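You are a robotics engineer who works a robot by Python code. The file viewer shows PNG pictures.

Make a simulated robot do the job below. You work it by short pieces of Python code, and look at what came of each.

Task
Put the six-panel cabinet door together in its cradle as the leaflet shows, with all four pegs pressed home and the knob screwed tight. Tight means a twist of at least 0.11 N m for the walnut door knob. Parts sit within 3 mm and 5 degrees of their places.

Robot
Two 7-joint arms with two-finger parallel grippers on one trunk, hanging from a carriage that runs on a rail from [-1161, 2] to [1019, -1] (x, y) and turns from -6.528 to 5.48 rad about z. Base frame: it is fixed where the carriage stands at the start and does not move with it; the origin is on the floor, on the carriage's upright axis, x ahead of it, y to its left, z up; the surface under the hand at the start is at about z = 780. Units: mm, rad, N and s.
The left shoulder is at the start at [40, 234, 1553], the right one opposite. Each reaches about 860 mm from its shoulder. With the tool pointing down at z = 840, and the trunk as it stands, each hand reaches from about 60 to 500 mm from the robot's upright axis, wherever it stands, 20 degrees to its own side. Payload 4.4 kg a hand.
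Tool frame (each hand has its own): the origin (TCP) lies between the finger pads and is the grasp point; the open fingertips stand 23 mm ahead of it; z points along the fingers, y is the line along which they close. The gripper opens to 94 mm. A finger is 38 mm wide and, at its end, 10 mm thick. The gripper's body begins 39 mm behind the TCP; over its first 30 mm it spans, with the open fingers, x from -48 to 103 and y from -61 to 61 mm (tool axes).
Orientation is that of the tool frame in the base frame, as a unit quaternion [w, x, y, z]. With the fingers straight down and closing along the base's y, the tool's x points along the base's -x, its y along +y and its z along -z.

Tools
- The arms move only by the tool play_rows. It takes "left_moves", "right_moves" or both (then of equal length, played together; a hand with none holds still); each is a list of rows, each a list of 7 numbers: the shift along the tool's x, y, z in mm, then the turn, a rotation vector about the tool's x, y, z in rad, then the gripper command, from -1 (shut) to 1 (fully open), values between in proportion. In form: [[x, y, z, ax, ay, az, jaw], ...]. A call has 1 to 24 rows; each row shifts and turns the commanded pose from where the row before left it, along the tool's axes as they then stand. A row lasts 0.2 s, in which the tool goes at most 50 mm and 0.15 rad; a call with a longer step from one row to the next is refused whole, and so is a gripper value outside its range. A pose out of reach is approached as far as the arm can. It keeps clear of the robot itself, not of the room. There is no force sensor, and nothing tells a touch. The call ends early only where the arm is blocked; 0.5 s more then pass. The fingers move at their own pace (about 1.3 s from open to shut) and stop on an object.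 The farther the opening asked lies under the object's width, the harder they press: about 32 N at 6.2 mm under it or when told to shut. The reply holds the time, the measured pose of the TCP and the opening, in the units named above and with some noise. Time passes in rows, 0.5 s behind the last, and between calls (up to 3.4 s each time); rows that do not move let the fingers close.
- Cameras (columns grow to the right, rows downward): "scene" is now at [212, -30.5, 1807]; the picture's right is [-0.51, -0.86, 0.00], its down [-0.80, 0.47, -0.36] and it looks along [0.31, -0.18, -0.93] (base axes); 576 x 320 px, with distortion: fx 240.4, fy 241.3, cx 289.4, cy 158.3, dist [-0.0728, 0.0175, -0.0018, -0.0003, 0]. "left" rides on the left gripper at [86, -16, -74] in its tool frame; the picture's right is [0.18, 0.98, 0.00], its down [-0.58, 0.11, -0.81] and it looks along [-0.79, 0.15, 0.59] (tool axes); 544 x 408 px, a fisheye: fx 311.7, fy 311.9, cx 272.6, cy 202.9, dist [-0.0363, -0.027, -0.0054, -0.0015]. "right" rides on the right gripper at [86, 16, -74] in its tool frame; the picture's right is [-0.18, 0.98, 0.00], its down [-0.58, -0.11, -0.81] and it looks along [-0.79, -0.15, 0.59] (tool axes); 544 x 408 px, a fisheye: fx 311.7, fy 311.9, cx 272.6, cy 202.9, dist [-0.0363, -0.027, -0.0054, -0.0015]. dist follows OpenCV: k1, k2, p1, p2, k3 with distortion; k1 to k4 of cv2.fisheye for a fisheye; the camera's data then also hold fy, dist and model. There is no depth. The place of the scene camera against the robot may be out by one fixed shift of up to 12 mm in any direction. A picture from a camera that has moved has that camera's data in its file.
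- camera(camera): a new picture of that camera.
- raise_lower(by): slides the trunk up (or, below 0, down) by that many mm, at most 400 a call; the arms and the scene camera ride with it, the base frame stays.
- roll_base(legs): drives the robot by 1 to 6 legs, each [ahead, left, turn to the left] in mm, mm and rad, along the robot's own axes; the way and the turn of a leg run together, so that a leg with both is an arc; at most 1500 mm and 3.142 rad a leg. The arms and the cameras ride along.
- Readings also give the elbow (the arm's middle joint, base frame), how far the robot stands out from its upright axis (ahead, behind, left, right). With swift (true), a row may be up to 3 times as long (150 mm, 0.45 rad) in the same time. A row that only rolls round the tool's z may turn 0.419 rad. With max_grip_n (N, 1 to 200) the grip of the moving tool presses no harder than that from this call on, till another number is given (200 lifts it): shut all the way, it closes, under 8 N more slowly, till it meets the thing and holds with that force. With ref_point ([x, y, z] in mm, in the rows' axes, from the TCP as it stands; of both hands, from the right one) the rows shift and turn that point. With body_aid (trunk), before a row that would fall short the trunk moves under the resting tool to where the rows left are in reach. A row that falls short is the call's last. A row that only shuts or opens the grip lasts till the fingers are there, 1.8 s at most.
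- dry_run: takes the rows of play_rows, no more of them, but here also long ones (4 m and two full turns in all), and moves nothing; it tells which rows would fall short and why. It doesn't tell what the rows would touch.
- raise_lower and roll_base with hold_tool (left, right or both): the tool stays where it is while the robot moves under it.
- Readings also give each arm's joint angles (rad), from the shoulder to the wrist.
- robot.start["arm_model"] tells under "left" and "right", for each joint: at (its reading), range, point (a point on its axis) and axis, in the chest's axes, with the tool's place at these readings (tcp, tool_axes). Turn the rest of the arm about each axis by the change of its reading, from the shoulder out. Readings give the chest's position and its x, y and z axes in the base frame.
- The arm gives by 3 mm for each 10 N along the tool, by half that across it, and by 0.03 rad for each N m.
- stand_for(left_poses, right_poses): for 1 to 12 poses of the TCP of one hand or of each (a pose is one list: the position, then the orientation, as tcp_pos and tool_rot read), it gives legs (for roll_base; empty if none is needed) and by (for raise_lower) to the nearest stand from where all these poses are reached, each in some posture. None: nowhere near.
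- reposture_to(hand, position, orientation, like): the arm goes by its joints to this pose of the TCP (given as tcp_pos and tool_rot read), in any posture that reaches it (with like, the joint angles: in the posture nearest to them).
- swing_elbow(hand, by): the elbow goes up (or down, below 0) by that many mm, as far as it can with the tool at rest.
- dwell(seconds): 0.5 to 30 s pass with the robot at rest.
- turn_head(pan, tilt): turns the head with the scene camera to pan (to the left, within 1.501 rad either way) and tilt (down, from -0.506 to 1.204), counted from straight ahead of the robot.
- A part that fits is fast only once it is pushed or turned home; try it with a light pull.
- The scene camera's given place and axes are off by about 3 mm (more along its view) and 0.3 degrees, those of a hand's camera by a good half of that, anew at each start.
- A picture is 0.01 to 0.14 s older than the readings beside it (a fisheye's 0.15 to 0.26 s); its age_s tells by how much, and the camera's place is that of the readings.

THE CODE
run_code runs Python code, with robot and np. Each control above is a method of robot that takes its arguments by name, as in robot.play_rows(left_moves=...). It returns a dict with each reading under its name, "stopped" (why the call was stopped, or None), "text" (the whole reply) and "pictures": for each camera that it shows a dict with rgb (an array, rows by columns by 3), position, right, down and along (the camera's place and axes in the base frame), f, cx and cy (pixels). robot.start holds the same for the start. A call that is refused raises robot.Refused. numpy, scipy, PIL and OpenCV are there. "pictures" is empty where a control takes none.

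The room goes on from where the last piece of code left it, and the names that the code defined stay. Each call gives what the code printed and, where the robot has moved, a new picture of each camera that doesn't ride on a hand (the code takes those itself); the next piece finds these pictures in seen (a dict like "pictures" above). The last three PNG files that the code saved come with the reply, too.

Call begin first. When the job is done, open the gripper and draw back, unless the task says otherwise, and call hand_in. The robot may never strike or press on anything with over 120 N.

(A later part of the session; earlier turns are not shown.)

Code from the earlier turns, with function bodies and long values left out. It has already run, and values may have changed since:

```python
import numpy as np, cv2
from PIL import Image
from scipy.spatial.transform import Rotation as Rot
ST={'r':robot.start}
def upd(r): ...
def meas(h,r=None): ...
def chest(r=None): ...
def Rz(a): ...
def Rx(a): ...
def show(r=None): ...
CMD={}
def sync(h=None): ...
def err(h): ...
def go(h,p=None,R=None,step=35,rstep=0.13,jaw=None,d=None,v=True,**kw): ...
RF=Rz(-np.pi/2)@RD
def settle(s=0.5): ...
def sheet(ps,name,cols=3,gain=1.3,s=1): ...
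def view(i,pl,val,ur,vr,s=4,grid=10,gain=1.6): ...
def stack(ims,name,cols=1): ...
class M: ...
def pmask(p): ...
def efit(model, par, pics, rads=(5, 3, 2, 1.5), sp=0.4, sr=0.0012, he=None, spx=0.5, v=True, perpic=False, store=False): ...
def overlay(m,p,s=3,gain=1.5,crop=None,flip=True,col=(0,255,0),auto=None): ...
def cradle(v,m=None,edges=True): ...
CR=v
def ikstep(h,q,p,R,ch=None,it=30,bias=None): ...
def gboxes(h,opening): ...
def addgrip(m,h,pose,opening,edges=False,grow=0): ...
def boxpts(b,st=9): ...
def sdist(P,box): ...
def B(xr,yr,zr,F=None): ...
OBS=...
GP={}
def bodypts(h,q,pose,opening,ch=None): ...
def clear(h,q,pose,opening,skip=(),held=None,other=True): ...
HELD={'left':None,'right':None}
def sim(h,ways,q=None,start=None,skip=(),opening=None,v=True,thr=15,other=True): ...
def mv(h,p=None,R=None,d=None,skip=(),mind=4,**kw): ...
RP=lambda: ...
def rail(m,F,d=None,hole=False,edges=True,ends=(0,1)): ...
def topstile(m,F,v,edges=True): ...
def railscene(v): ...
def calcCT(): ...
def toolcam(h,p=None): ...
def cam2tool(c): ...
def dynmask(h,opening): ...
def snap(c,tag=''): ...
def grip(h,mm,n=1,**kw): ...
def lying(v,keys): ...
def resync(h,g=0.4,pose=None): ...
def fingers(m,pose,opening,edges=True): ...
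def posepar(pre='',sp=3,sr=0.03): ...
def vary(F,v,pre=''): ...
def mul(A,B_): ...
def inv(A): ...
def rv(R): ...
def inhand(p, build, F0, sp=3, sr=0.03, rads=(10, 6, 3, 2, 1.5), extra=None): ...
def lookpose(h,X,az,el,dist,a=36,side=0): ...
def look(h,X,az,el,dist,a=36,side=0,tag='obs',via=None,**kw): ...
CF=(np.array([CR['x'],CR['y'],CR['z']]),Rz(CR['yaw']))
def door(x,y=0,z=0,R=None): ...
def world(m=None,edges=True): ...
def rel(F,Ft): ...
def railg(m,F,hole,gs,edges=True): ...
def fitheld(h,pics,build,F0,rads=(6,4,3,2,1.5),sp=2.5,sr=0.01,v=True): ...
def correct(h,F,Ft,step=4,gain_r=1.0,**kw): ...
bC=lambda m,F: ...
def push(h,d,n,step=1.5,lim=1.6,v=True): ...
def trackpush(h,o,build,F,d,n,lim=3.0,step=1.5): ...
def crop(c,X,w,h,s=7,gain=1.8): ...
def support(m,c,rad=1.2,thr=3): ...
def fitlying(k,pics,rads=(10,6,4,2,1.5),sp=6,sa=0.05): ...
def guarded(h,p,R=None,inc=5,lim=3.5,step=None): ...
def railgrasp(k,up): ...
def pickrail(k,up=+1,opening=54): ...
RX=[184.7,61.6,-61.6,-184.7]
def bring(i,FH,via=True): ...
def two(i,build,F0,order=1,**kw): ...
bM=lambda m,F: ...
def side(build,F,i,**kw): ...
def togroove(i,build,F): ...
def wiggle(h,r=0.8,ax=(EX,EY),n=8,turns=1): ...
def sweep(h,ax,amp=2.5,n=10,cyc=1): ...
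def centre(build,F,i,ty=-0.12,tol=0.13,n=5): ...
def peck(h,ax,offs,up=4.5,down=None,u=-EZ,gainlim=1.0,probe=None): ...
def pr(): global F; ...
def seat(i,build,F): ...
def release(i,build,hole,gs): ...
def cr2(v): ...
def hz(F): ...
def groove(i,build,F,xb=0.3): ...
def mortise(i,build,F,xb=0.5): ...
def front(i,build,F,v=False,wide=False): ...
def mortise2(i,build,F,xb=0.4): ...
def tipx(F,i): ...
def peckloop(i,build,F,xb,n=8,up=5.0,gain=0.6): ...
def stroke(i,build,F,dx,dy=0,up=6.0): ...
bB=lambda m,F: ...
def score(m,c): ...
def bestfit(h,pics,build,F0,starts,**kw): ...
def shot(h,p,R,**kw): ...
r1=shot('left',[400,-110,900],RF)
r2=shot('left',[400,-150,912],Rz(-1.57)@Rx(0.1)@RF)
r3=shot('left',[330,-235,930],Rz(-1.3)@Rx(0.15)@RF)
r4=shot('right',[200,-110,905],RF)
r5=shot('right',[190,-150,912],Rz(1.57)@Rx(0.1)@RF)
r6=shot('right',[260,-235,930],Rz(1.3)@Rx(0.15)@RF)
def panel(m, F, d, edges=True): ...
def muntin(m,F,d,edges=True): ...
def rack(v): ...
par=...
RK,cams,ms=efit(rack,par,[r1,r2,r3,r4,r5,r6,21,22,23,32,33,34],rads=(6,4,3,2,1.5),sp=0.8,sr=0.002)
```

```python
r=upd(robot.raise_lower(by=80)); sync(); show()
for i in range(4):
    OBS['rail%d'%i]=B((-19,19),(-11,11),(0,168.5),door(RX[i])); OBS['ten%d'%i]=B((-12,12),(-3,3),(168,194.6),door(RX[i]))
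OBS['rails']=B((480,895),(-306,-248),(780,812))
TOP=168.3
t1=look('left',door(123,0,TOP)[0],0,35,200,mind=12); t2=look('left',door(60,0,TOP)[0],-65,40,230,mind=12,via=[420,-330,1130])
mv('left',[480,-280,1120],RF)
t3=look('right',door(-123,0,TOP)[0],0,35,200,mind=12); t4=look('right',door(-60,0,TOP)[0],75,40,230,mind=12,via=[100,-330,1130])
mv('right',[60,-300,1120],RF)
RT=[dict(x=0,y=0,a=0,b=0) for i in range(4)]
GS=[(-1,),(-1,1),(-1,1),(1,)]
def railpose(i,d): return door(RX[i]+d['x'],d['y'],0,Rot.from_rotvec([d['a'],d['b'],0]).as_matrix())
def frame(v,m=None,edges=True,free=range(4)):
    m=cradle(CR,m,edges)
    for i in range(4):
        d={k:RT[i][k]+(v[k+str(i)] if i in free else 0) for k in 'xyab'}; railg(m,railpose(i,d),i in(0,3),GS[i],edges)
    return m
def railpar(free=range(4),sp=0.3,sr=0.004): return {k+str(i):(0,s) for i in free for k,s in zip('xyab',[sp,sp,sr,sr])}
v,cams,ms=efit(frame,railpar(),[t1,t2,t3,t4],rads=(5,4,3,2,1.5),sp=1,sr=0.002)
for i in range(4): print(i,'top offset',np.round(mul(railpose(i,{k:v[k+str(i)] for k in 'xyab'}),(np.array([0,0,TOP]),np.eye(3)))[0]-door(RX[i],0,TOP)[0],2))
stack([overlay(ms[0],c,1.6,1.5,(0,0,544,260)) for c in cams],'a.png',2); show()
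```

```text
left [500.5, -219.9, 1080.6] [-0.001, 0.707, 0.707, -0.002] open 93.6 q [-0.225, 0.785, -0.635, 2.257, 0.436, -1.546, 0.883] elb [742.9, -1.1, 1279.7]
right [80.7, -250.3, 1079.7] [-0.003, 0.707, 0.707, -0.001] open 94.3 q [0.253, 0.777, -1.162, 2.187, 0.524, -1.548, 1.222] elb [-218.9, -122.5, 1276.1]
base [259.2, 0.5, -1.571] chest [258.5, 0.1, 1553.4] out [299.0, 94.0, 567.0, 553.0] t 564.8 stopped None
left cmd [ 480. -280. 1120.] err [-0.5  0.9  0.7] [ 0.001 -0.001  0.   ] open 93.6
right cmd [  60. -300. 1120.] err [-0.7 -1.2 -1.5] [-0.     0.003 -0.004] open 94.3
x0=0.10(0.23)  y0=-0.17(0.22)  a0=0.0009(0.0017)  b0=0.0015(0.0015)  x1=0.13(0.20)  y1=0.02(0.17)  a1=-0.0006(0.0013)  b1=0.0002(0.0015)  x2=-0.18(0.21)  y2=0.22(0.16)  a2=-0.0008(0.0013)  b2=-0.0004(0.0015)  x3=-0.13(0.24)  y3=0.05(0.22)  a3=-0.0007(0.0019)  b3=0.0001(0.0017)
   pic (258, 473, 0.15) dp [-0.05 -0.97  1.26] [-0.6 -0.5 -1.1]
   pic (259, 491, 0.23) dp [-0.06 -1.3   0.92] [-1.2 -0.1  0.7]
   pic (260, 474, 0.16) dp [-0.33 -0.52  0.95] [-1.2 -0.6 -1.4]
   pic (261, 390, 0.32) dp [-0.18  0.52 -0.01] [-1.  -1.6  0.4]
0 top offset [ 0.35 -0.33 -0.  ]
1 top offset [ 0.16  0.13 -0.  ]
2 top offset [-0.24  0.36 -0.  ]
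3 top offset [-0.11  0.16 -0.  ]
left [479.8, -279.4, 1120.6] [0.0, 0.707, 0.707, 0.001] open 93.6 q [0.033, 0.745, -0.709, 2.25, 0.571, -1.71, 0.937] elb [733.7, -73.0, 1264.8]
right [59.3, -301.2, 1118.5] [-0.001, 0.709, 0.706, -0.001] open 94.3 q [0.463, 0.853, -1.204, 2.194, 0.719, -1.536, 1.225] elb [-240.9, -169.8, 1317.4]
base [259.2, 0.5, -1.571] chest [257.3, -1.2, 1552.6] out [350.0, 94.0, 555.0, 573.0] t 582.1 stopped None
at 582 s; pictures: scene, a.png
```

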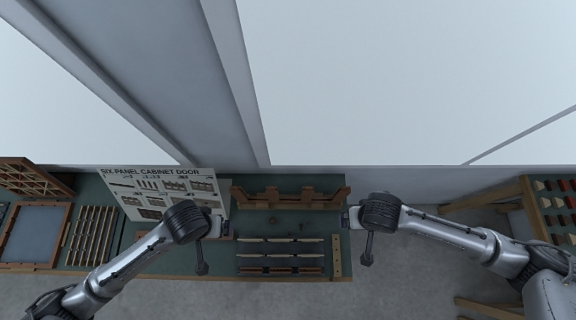

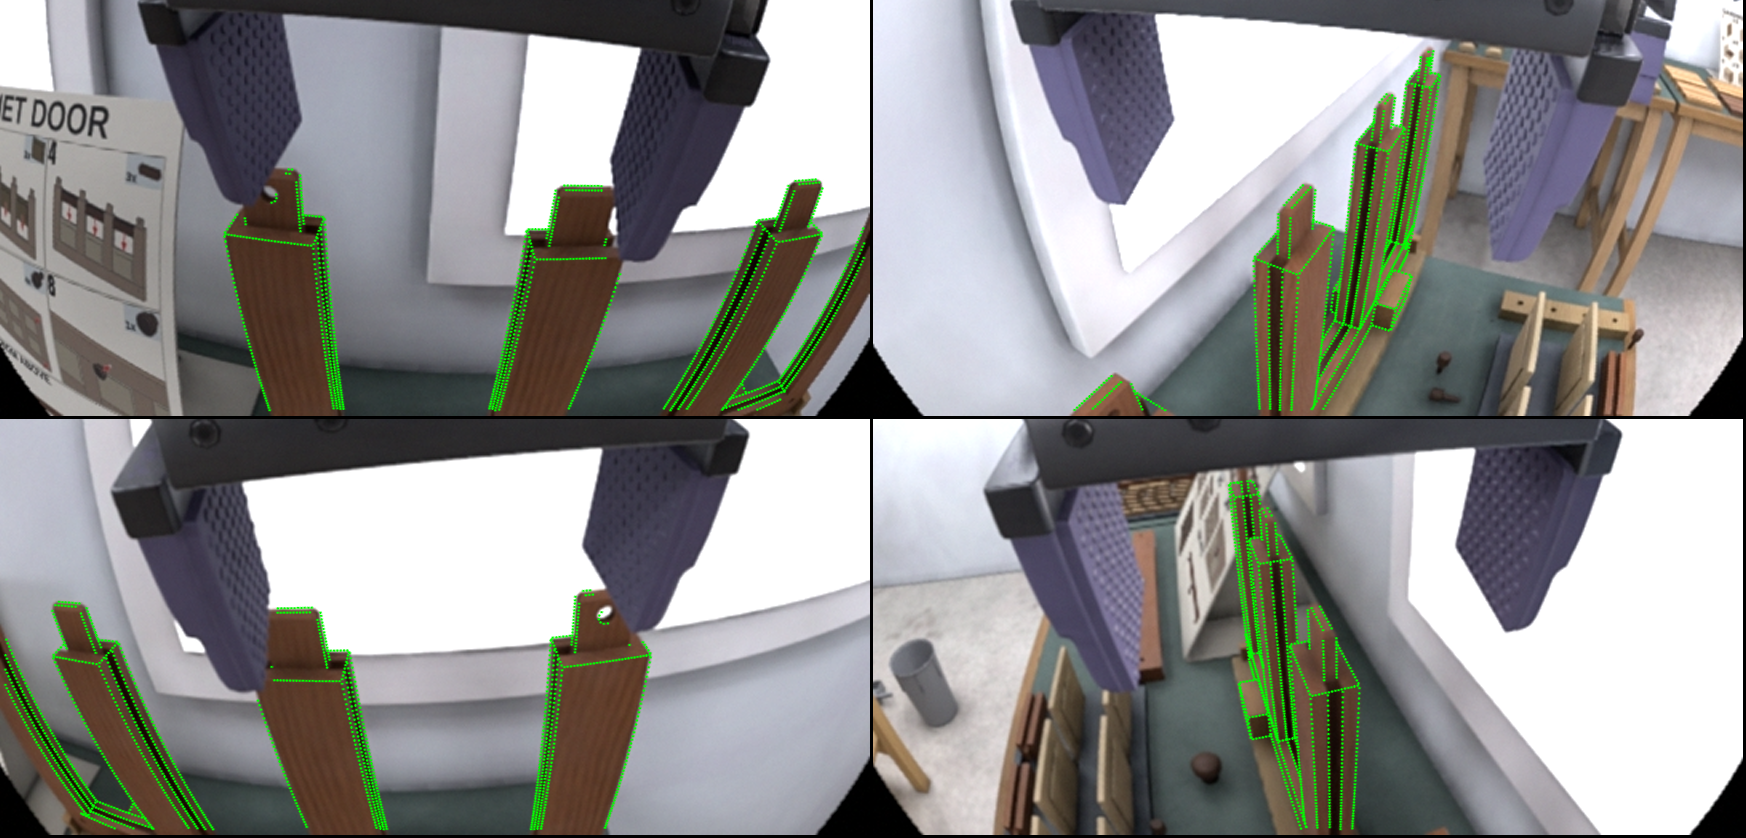

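```python
RT=[{k:v[k+str(i)]*0.7 for k in 'xyab'} for i in range(4)]
def gboxes(h,opening):
    g=opening/2; sy=-1 if h=='left' else 1
    return [((-19,19),(g,g+10),(3,23)),((-19,19),(-g-10,-g),(3,23)),((-19,19),(g,g+13.5),(-39,3)),((-19,19),(-g-13.5,-g),(-39,3)),
            ((-23,23),(-max(g+13,44),max(g+13,44)),(-50,-38)),((-28,28),(-45,45),(-98,-40)),((-49,-27),(-17,17),(-82,-42)),((-34,34),(-34,34),(-130,-98)),
            ((86,113),(sy*17-16,sy*17+16),(-98,-64)),((66,90),(min(0,sy*17)-5,max(0,sy*17)+5),(-110,-79)),((30,66),(min(0,sy*12)-5,max(0,sy*12)+5),(-110,-85))]
GP.clear()
INRACK=['p00','p01','p02','p10','p11','p12','m0','m1','m2']
def rackpose(k): 
    return (np.array([RK['px'+k[1:]],RK['py'+k[1:]],RK['pz']]),Rx(RK['pa'+k[1:]])) if k[0]=='p' else (np.array([RK['mx'+k[1:]],RK['my'+k[1:]],RK['mtop']]),np.eye(3))
def part(m,k,F,edges=True): return (panel if k[0]=='p' else muntin)(m,F,RK,edges)
def rackscene(k=None,F=None):
    m=M()
    for j in INRACK: part(m,j,F if j==k else rackpose(j))
    m.cube((126,462),(-285,-163),(780,795),None,False); m.cube((126,462),(-141,-130),(780,795),None,False)
    return m
def rackobs():
    for k in list(OBS):
        if k in('panels1','panels2','muntins') or k.startswith('rk'): del OBS[k]
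    for k in INRACK: OBS['rk'+k]=B((-48.5,48.5),(-5,5),(-83,0),rackpose(k)) if k[0]=='p' else B((-48,48),(-11,11),(-30,0),rackpose(k))
rackobs()
RLX=Rz(-np.pi/2)@RF; RRX=Rz(np.pi/2)@RF
def pickpart(k,h='left',s=10,depth=None):
    Rg=RLX if h=='left' else RRX; isp=k[0]=='p'; depth=depth or (12.5 if isp else 14); F=rackpose(k)
    g=F[0]+Rg[:,0]*s+[0,0,23-depth]
    mv(h,[g[0],g[1],960],Rg,v=False); resync(h,0.5); grip(h,26 if isp else 40)
    mv(h,g+[0,0,40],v=False); settle(); p=snap(h,'pick'+k)
    def model(v): return rackscene(k,(F[0]+[v['x'],v['y'],0],F[1]))
    v,cams,ms=efit(model,dict(x=(0,.5),y=(0,.3)),[p],rads=(6,4,3,2,1.5),sp=1.5,sr=0.003)
    m=part(M(),k,F); m.box=ms[0].box; sup=support(m,cams[0]); T=cam2tool(cams[0])
    print('support',sup,support(ms[0],cams[0]),'true tool - cmd',np.round(T[0]-CMD[h][0],2),np.round(rv(T[1]@Rg.T),4))
    Image.fromarray(overlay(ms[0],cams[0],2.5,1.3,(0,0,544,290))).save('pick.png')
    assert sup[0]>0.6 and np.abs(T[0]-CMD[h][0]).max()<5
    resync(h,1.0,T); go(h,g+[0,0,depth+5],Rg,v=False,step=12); guarded(h,g,inc=5)
    r=grip(h,0); assert (3<r[h+'_opening']<7.5) if isp else (19<r[h+'_opening']<23.5)
    INRACK.remove(k); rackobs()
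    guarded(h,g+[0,0,20],inc=7); FHp=mul(inv((g,Rg)),F)
    HELD[h]=FHp[0]+boxpts(((-48,48),(-5,5),(-82,0)) if isp else ((-48,48),(-11,11),(-30,0)))@FHp[1].T
    go(h,[g[0],g[1],990],v=False); return FHp
FH=pickpart('p00'); show()
```

```text
left opening 26.4 err [-0.3  0.4  0.5] [-0.001 -0.002 -0.001]
x=0.18(0.21)  y=-0.00(0.10)
   pic (262, 418, 0.23) dp [1.08 0.55 0.52] [-0.9  0.7  3.2]
support (0.7990867579908676, 219) (0.8521505376344086, 744) true tool - cmd [ 1.61  0.3  -0.81] [-0.0032 -0.0023 -0.0005]
left at [ 415.7 -207.9  879.7] err [-2.2  0.4  1.5] [-0.002 -0.002 -0.002]
left opening 5.3 err [-2.3  0.2  1.4] [ 0.006 -0.002 -0.   ]
left at [ 415.7 -207.9  899.7] err [ 0.7 -0.1  0.5] [ 0.006 -0.004 -0.   ]
left [415.5, -208.6, 990.9] [-0.003, 1.0, -0.001, 0.002] open 5.3 q [0.211, 0.696, -1.332, 1.97, 0.375, -1.351, -0.286] elb [708.3, -109.2, 1251.0]
right [58.7, -298.9, 1119.7] [0.0, 0.707, 0.707, 0.0] open 94.3 q [0.463, 0.853, -1.208, 2.196, 0.717, -1.531, 1.22] elb [-240.9, -169.8, 1317.4]
base [259.2, 0.5, -1.571] chest [257.1, -1.0, 1552.9] out [349.0, 94.0, 524.0, 573.0] t 594.6 stopped None
at 595 s; pictures: scene, pick.png
```

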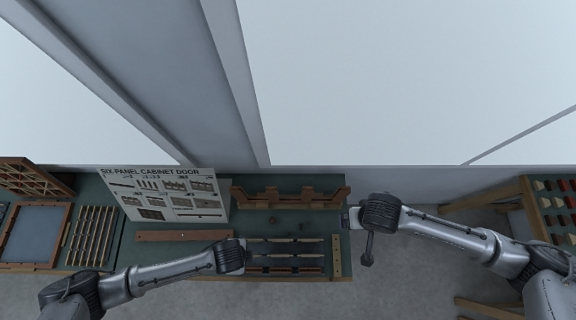

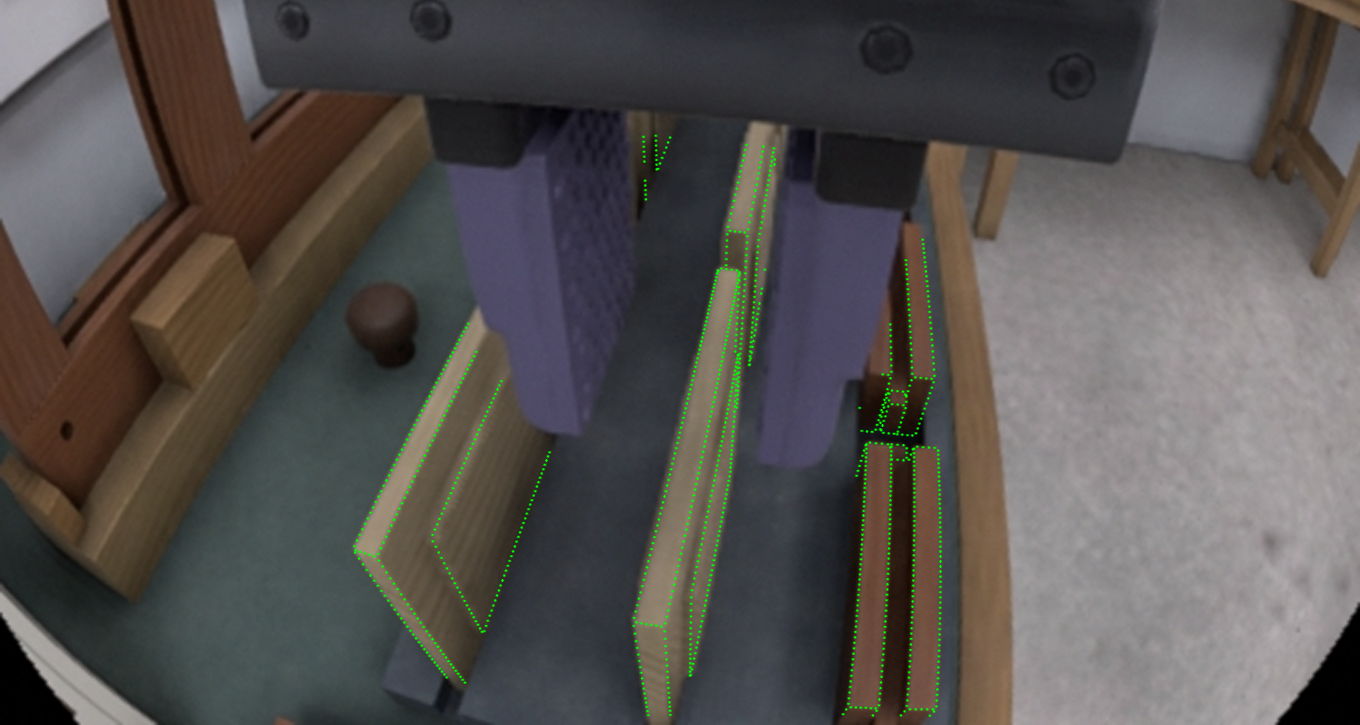

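```python
BX=[123.15,0,-123.15]
def bay(j,zb,k='p',x=0,y=0): return door(BX[j]+x,y,zb+(RK['ph'] if k=='p' else RK['mh']))
EXTRA=[]
def world(m=None,edges=True):
    m=frame({},m,edges,free=())
    for f in EXTRA: f(m,edges)
    return m
def hoverpart(j,k,FH,h='left',zb=201):
    tp=mul(bay(j,zb,k),inv(FH))
    mv(h,[tp[0][0],-300,tp[0][2]+8],tp[1],v=False); resync(h,0.4)
    mv(h,tp[0]+[0,0,8],v=False); resync(h,0.4); mv(h,tp[0],step=4); return tp
sim('left',[(mul(bay(0,201),inv(FH)))])
tp=hoverpart(0,'p',FH); show()
J=door(BX[0],0,190)[0]
for a in [(25,15,270),(40,15,270),(80,20,270),(86,25,270)]: print(a); sim('right',[lookpose('right',J,*a)],thr=30)
```

```text
-> [ 391. -418. 1144.] q [ 0.64  0.57 -1.12  1.9   0.82 -1.66 -0.47] e 0.0 {'held-ten0': 6.7, 'held-ten1': 6.7}
left cmd [ 391.  -418.  1144.1] err [-0.7  0.6  1.7] [ 0.001 -0.003 -0.   ] open 5.3
left [390.3, -417.4, 1145.8] [0.001, 1.0, -0.001, 0.002] open 5.3 q [0.642, 0.565, -1.11, 1.887, 0.817, -1.67, -0.476] elb [669.8, -247.4, 1296.6]
right [58.9, -299.0, 1119.8] [0.0, 0.707, 0.707, -0.001] open 94.3 q [0.463, 0.853, -1.208, 2.194, 0.716, -1.531, 1.22] elb [-240.9, -169.8, 1317.4]
base [259.2, 0.5, -1.571] chest [258.4, 2.1, 1552.9] out [471.0, 94.0, 488.0, 573.0] t 598.3 stopped None
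(25, 15, 270)
  -> [ 319. -289. 1104.] q [ 0.47  0.32 -1.57  1.99 -0.12 -1.32  1.09] e 0.0 {}
(40, 15, 270)
  -> [ 288. -309. 1104.] q [ 0.52  0.46 -1.52  2.03  0.07 -1.08  0.8 ] e 0.0 {}
(80, 20, 270)
  -> [ 246. -395. 1116.] q [ 0.8   0.55 -1.49  1.81  1.05 -0.85 -0.34] e 0.0 {}
(86, 25, 270)
  -> [ 251. -410. 1128.] q [ 0.84  0.49 -1.46  1.76  1.12 -0.99 -0.46] e 0.0 {}
at 598 s; pictures: scene
```

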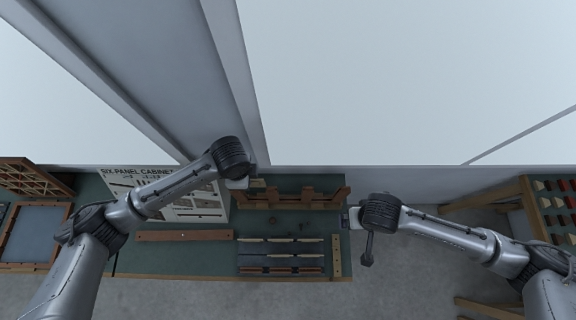

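```python
bP=lambda m,F:panel(m,F,RK)
o1=look('right',J,25,15,250,mind=12); o2=look('right',J,80,22,250,mind=12)
F,cams,ms=bestfit('left',[o1,o2],bP,mul(CMD['left'],FH),[(0,0,0),(0,-1.5,1.5),(0,1.5,1.5)],rads=(5,4,3,2,1.5),sr=0.01,sp=1.5)
def corn(F,j,k='p'):
    H=RK['ph'] if k=='p' else RK['mh']; return [np.round(CF[1].T@(F[0]+F[1]@[s*48.2,0,-H]-door(BX[j]+s*48.2)[0]),2) for s in(1,-1)]
print(corn(F,0),np.round(rv(F[1]@CF[1].T),4))
stack([overlay(m,c,3.6,1.3,auto=(J+[0,0,20],115,105)) for m,c in zip(ms,cams)],'a.png',2)
```

```text
scores [(np.float64(0.66), [124.7, -1.2, 282.6]), (np.float64(0.66), [124.7, -1.1, 282.6]), (np.float64(0.56), [124.2, 0.3, 282.9])]
[array([  1.54,  -1.02, 200.45]), array([  1.55,  -1.51, 200.52])] [-0.0025  0.0007  0.0051]
at 604 s; pictures: scene, a.png
```

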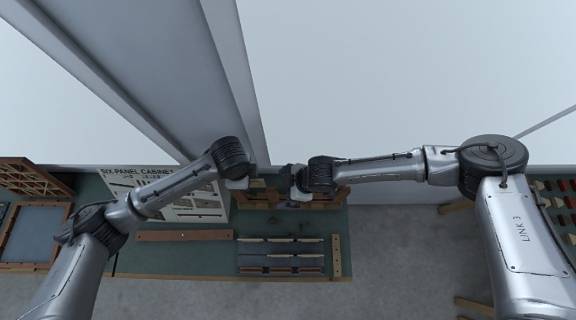

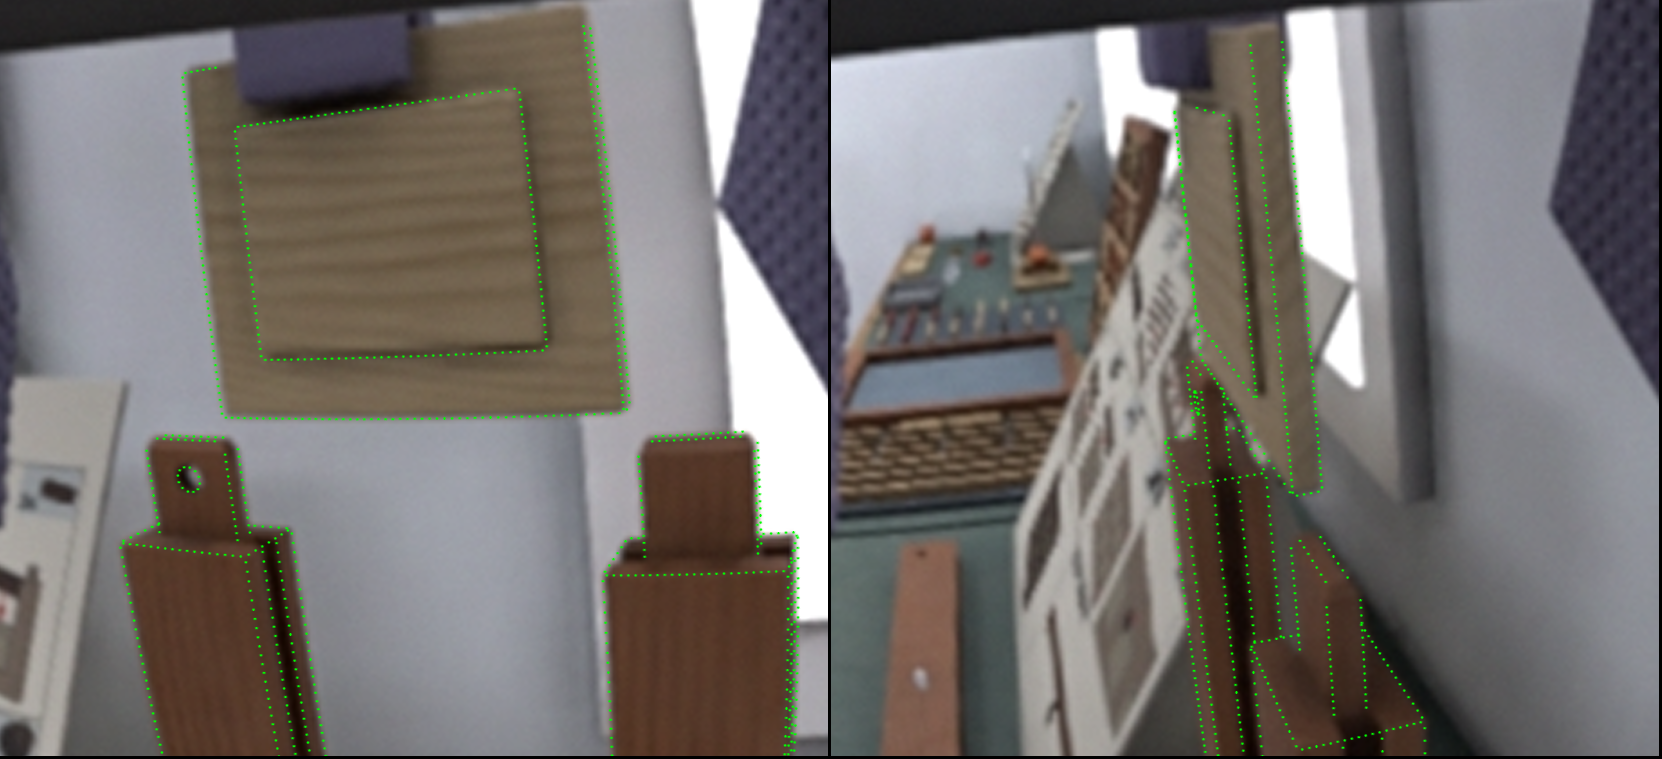

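```python
def obs2(j,build,F0,k='p',first=0,name='a.png',zb=175,starts=((0,0,0),(0,-1,0),(0,1,0)),views=((25,15,250),(80,22,250))):
    J=door(BX[j],0,190)[0]; ps=[look('right',J,*v,mind=10) for v in (views if first==0 else views[::-1])]
    F,cams,ms=bestfit('left',ps,build,F0,starts,rads=(4,3,2,1.5,1.5),sr=0.007,sp=1.0)
    print('corners',corn(F,j,k),np.round(rv(F[1]@CF[1].T),4))
    stack([overlay(m,c,3.6,1.3,auto=(door(BX[j],0,zb+15)[0],115,90)) for m,c in zip(ms,cams)],name,2); return F
def moveto(h,F,Ft,drop=3,gain_r=0.8):
    Fn=correct(h,F,(Ft[0]+[0,0,drop],Ft[1]),gain_r=gain_r,v=False); go(h,d=[0,0,-drop],step=3,v=False); return (Ft[0],Fn[1])
Fn=moveto('left',F,bay(0,198),2)
guarded('left',CMD['left'][0]+[0,0,-25],inc=5,lim=2.8)
F=obs2(0,bP,(Fn[0]+[0,0,-25],Fn[1]),first=1)
```

```text
left at [ 389.4 -417.  1116.6] err [0.4 0.7 1. ] [-0.001 -0.     0.004]
scores [(np.float64(0.62), [123.3, 1.0, 255.9]), (np.float64(0.61), [123.3, 0.9, 255.9]), (np.float64(0.61), [123.3, 0.7, 255.9])]
corners [array([  0.03,   1.27, 173.69]), array([  0.04,   0.67, 173.83])] [-0.0018  0.0014  0.0063]
at 612 s; pictures: scene, a.png
```

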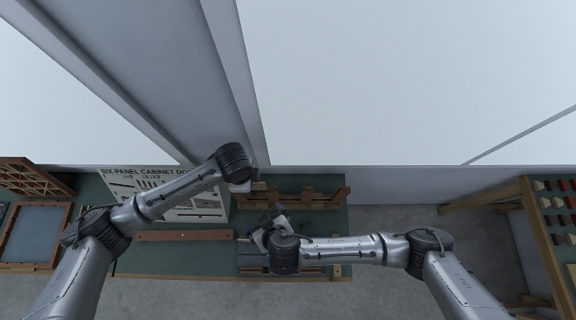

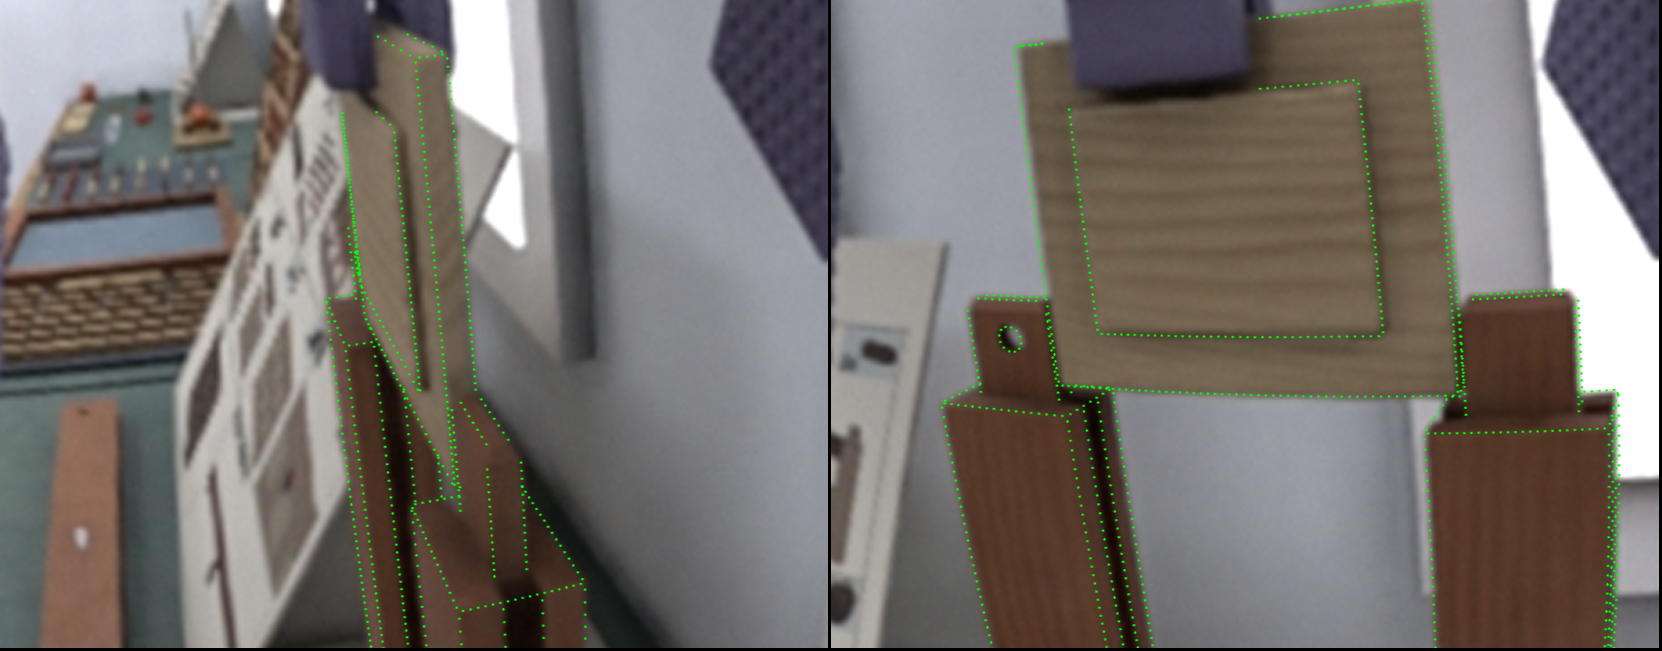

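```python
def railtop(i): return mul(railpose(i,RT[i]),(np.array([0,0,TOP]),np.eye(3)))[0]
def baytarget(j,zb,k='p'):
    a,b=railtop(j),railtop(j+1); c=(a+b)/2; d=a-b; H=RK['ph'] if k=='p' else RK['mh']
    return (np.array([c[0],c[1],CF[0][2]+zb+H]),Rz(np.arctan2(d[1],d[0])))
def offs(F,j,k='p'):
    H=RK['ph'] if k=='p' else RK['mh']; T_=baytarget(j,0,k); return np.array([T_[1].T@(F[0]+F[1]@[s*48.2,0,-H]-T_[0]-T_[1]@[s*48.2,0,-H]) for s in(1,-1)])
def one(j,build,F,k='p',fixx=True):
    p=snap('right')
    def model(v_,p):
        m=world(); build(m,vary(F,v_)); addgrip(m,'left',p['tools']['left'],p['opens']['left'],grow=3); return m
    par=posepar('',1.2,0.004); par['x']=(0,0.3)
    v_,cams,ms=efit(model,par,[p],rads=(4,3,2,1.5,1.5),sp=1.2,sr=0.003,perpic=True,v=False); F=vary(F,v_)
    print('  corners',np.round(offs(F,j,k),2).tolist(),np.round(rv(F[1]@CF[1].T),4)); LAST[:]=[cams[0],ms[0]]; return F
LAST=[None,None]
def lower(j,build,F,dz,n,k='p',lim=2.8):
    z0=F[0][2]; c0=CMD['left'][0][2]; e0=err('left')[0][2]
    for i in range(n):
        m0=meas('left')[0]; go('left',d=[0,0,-dz],step=2.5,v=False); F=one(j,build,(F[0]+[0,0,(meas('left')[0]-m0)[2]],F[1]),k)
        lag=(F[0][2]-z0)-(CMD['left'][0][2]-c0)
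        if lag>lim or err('left')[0][2]-e0>lim+0.7: print('lag',lag,err('left')); return F,False
    return F,True
look('right',J,80,22,250,mind=10)
F=moveto('left',F,baytarget(0,172),3); settle(); F=one(0,bP,F)
if np.abs(offs(F,0)[:,1]).max()>0.45: F=moveto('left',F,baytarget(0,172),3,0.6); settle(); F=one(0,bP,F)
F,ok=lower(0,bP,F,2.5,4)
Image.fromarray(overlay(LAST[1],LAST[0],5,1.4,auto=(J,100,90))).save('a.png'); print(ok,err('left'))
```

```text
corners [[0.07, 0.02, 172.16], [0.07, -0.32, 172.07]] [-0.0006 -0.001   0.001 ]
  corners [[0.16, -0.08, 171.87], [0.16, -0.46, 171.69]] [-0.001  -0.0018  0.0014]
  corners [[0.21, 0.31, 169.54], [0.21, -0.15, 169.28]] [-0.0011 -0.0027  0.0021]
  corners [[0.3, 0.15, 167.13], [0.3, -0.24, 166.77]] [-0.0012 -0.0037  0.0014]
  corners [[0.41, -0.07, 164.44], [0.41, -0.29, 163.96]] [-0.0031 -0.005  -0.0003]
True (array([0.5, 1.7, 0.7]), array([-0.001, -0.001,  0.001]))
at 618 s; pictures: scene, a.png
```

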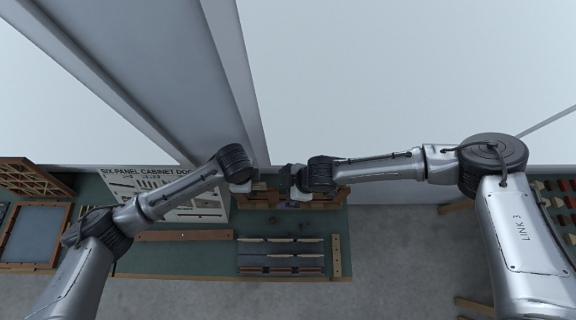

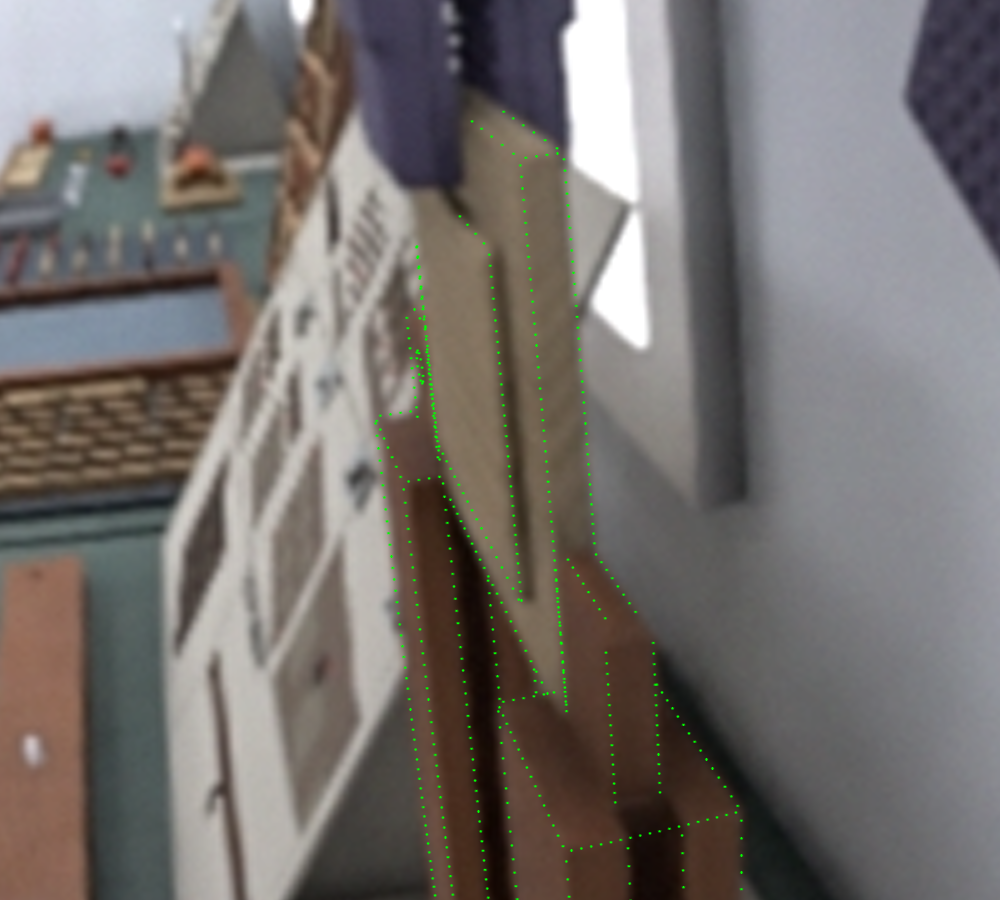

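```python
JV=door(BX[0]+15,0,140)[0]
look('right',JV,18,8,300,a=38,mind=12)
sim('left',[([CMD['left'][0][0],CMD['left'][0][1],963],CMD['left'][1])],thr=20)
guarded('left',CMD['left'][0]+[0,0,-20],inc=5,lim=2.8); a=snap('right')
guarded('left',[CMD['left'][0][0],CMD['left'][0][1],975],inc=8,lim=3); b=snap('right')
stack([crop(a,JV,135,130,3.2,1.4),crop(b,JV,135,130,3.2,1.4)],'a.png',2); show()
```

```text
-> [ 389. -418.  963.] q [ 0.51  0.42 -1.21  1.37  0.66 -1.26 -0.66] e 0.0 {'held-stile': 19.3, 'hand-rail0': 6.2, 'held-rail0': -4.2, 'hand-rail1': 1.7, 'held-rail1': -7.0, 'hand-ten0': 0.6, 'held-ten0': 2.9, 'hand-ten1': 8.7, 'held-ten1': -0.0}
left at [ 389.4 -418.3 1084.8] err [-1.9 -0.   1.3] [-0.001  0.001  0.001]
left at [ 389.4 -418.3  975. ] err [0.3 0.8 2.4] [-0.001 -0.001  0.001]
left [389.7, -417.5, 977.4] [0.0, 1.0, -0.006, 0.002] open 5.3 q [0.515, 0.438, -1.204, 1.433, 0.661, -1.295, -0.637] elb [622.8, -223.5, 1252.9]
right [336.9, -247.8, 1038.8] [0.318, 0.492, 0.786, -0.198] open 94.3 q [0.232, 0.244, -1.534, 1.785, -0.466, -1.218, 1.216] elb [-34.3, -129.4, 1193.5]
base [259.2, 0.5, -1.571] chest [258.9, -0.7, 1553.1] out [472.0, 94.0, 448.0, 349.0] t 631.4 stopped None
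at 631 s; pictures: scene, a.png
```

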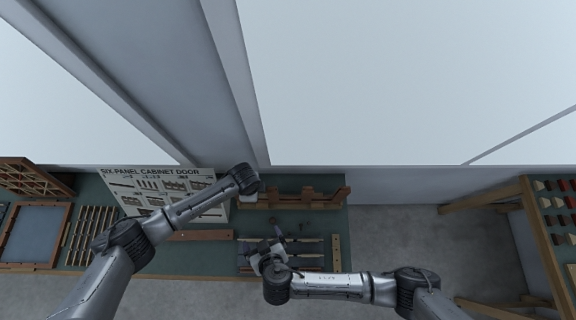

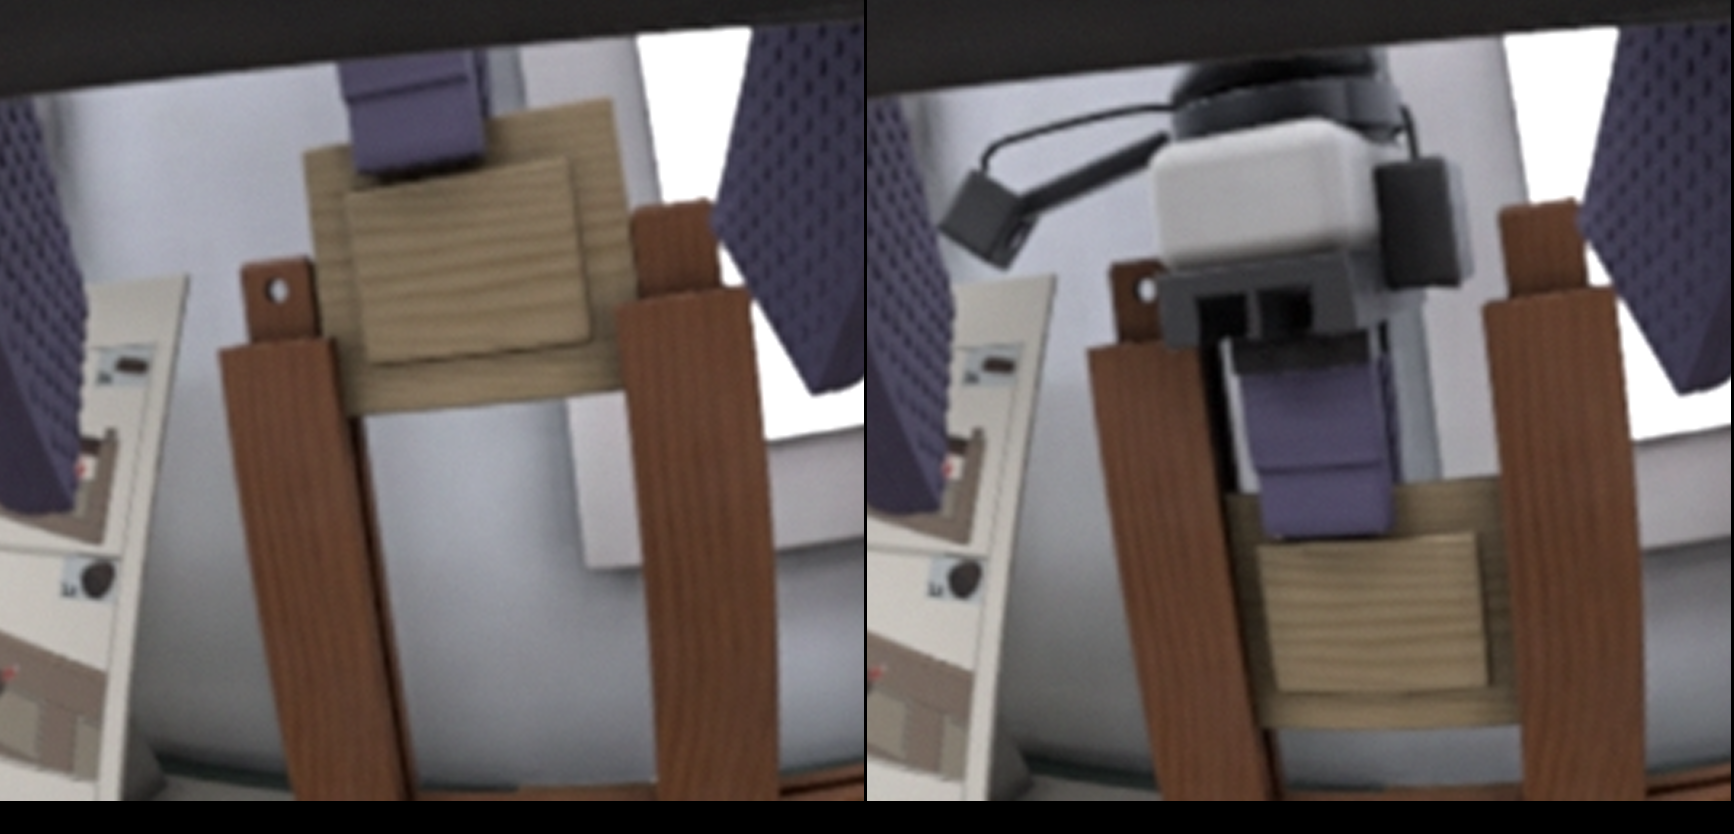

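```python
guarded('left',[CMD['left'][0][0],CMD['left'][0][1],959],inc=4,lim=2.6); a=snap('right')
grip('left',14); settle(); b=snap('right'); HELD['left']=None
guarded('left',CMD['left'][0]+[0,0,30],inc=10); go('left',[CMD['left'][0][0],CMD['left'][0][1],1095],step=25)
c=look('right',door(BX[0],0,50)[0],15,20,250,mind=12)
F,cams,ms=bestfit('left',[c],bP,bay(0,-7),[(0,0,0),(0,0,3),(0,0,7)],rads=(4,3,2,1.5),sr=0.005,sp=1.0); print(np.round(offs(F,0),2))
stack([crop(a,JV,135,130,3.2,1.4),overlay(ms[0],cams[0],3.2,1.5,auto=(door(BX[0],0,50)[0],135,130))],'a.png',2)
```

```text
left at [ 389.4 -418.3  959. ] err [-0.3  0.6  1.2] [-0.001  0.001  0.001]
left opening 13.9 err [-0.   1.8  1.2] [-0.001  0.001  0.001]
left at [ 389.4 -418.3  989. ] err [0.2 0.8 1. ] [-0.001  0.001  0.001]
left cmd [ 389.4 -418.3 1095. ] err [1.5 1.9 1.6] [-0.001  0.001  0.001] open 13.9
scores [(np.float64(0.69), [124.4, -2.0, 76.0]), (np.float64(0.67), [124.3, -1.4, 76.4]), (np.float64(0.5), [124.0, -0.6, 80.3])]
[[ 1.14 -2.06 -6.11]
 [ 1.14 -2.17 -6.2 ]]
at 640 s; pictures: scene, a.png
```

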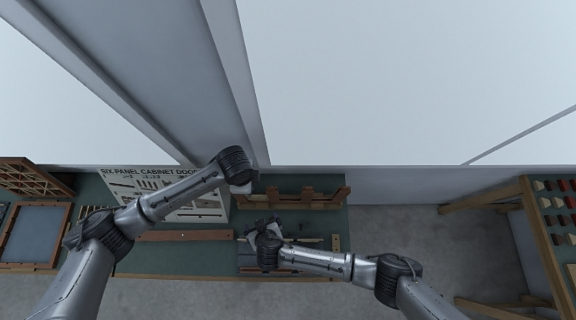

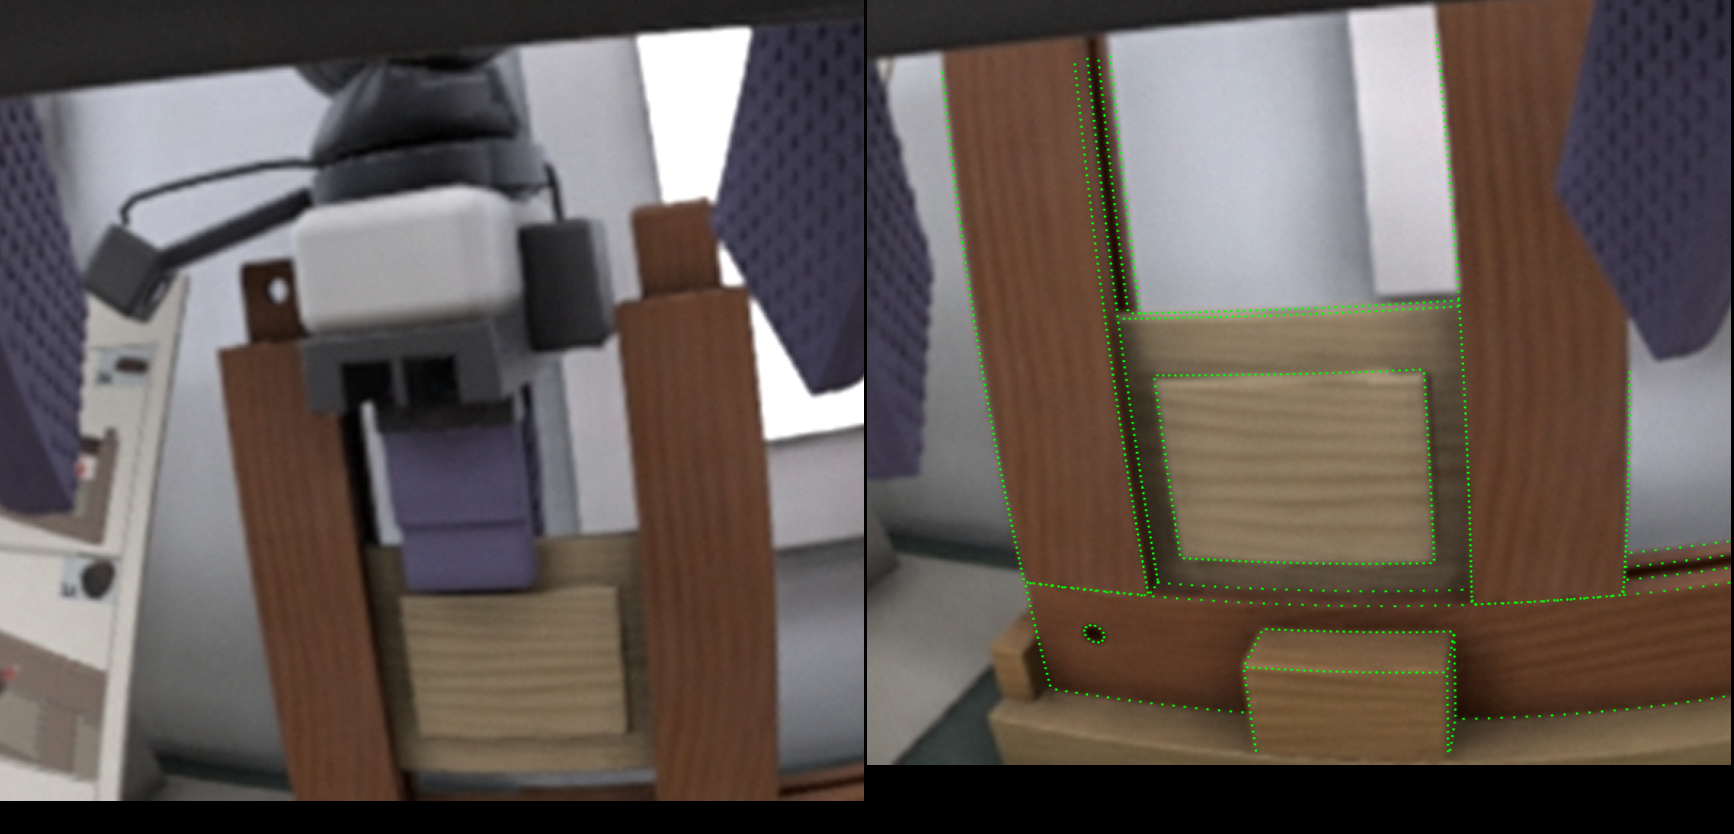

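```python
def addpanel(j,zb):
    EXTRA.append(lambda m,e:panel(m,bay(j,zb),RK,e)); OBS['dp%d_%d'%(j,zb)]=B((-48,48),(-5,5),(-82,0),bay(j,zb))
addpanel(0,-6)
def park():
    b=chest()[0][0]
    mv('right',[CMD['right'][0][0]-30,min(CMD['right'][0][1]+20,-240),max(CMD['right'][0][2],1020)],v=False)
    mv('right',[b-210,-270,1080],RF,v=False); resync('right',0.5)
    mv('left',[CMD['left'][0][0],-290,max(1095,CMD['left'][0][2])],v=False); resync('left',0.5)
def rollto(x):
    b=chest()[0][0]
    if abs(x-b)>20:
        hd=ST['r']['robot x, y, heading'][2]; upd(robot.roll_base(legs=[[0,x-b,0]])); sync()
    print('base',ST['r']['robot x, y, heading'],'stopped',ST['r']['stopped'])
def stage1(j,k):
    global FH,F,Fn
    park(); rollto(259-123*j); FH=pickpart(k); kk=k[0]; build=bP if kk=='p' else bMu
    tp=hoverpart(j,kk,FH); J=door(BX[j],0,190)[0]
    o1=look('right',J,25,15,VD[kk],mind=12); o2=look('right',J,80,22,VD[kk],mind=12)
    F,cams,ms=bestfit('left',[o1,o2],build,mul(CMD['left'],FH),[(0,0,0),(0,-1.5,1),(0,1.5,1),(1.5,0,1),(-1.5,0,1)],rads=(5,4,3,2,1.5),sr=0.01,sp=1.5)
    print(np.round(offs(F,j,kk),2).tolist(),np.round(rv(F[1]@CF[1].T),4))
    stack([overlay(m,c,3.6,1.3,auto=(J+[0,0,20],115,105)) for m,c in zip(ms,cams)],'a.png',2)
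VD={'p':250,'m':260}; bMu=lambda m,F:muntin(m,F,RK)
stage1(1,'p01')
```

```text
base [134.1, -2.4, -1.575] stopped None
left opening 26.0 err [-0.2  0.4  0.4] [ 0.    -0.003 -0.   ]
x=0.14(0.20)  y=-0.08(0.10)
   pic (279, 418, 0.21) dp [ 1.05  0.55 -0.16] [ 0.1 -0.5  2.8]
support (0.8356164383561644, 219) (0.871967654986523, 742) true tool - cmd [ 1.74 -0.95 -0.18] [-0.     -0.0027 -0.0007]
left at [ 303.5 -207.8  879.7] err [-2.2 -0.2  0.7] [ 0.    -0.002 -0.   ]
left opening 5.3 err [-2.1 -0.1  0.7] [ 0.    -0.002 -0.   ]
left at [ 303.5 -207.8  899.7] err [-1.5  0.6  0.6] [ 0.    -0.002 -0.   ]
left cmd [ 267.9 -417.9 1144.1] err [-0.3  0.6  0.5] [-0.001 -0.001  0.   ] open 5.2
scores [(np.float64(0.67), [0.0, 0.9, 282.7]), (np.float64(0.67), [1.4, 0.4, 282.5]), (np.float64(0.67), [1.3, 0.5, 282.5]), (np.float64(0.67), [1.3, 0.4, 282.5]), (np.float64(0.66), [0.2, 0.8, 282.9])]
[[0.35, 0.43, 200.69], [0.35, -0.36, 200.34]] [-0.0089 -0.0036  0.0068]
at 664 s; pictures: scene, pick.png, a.png
```

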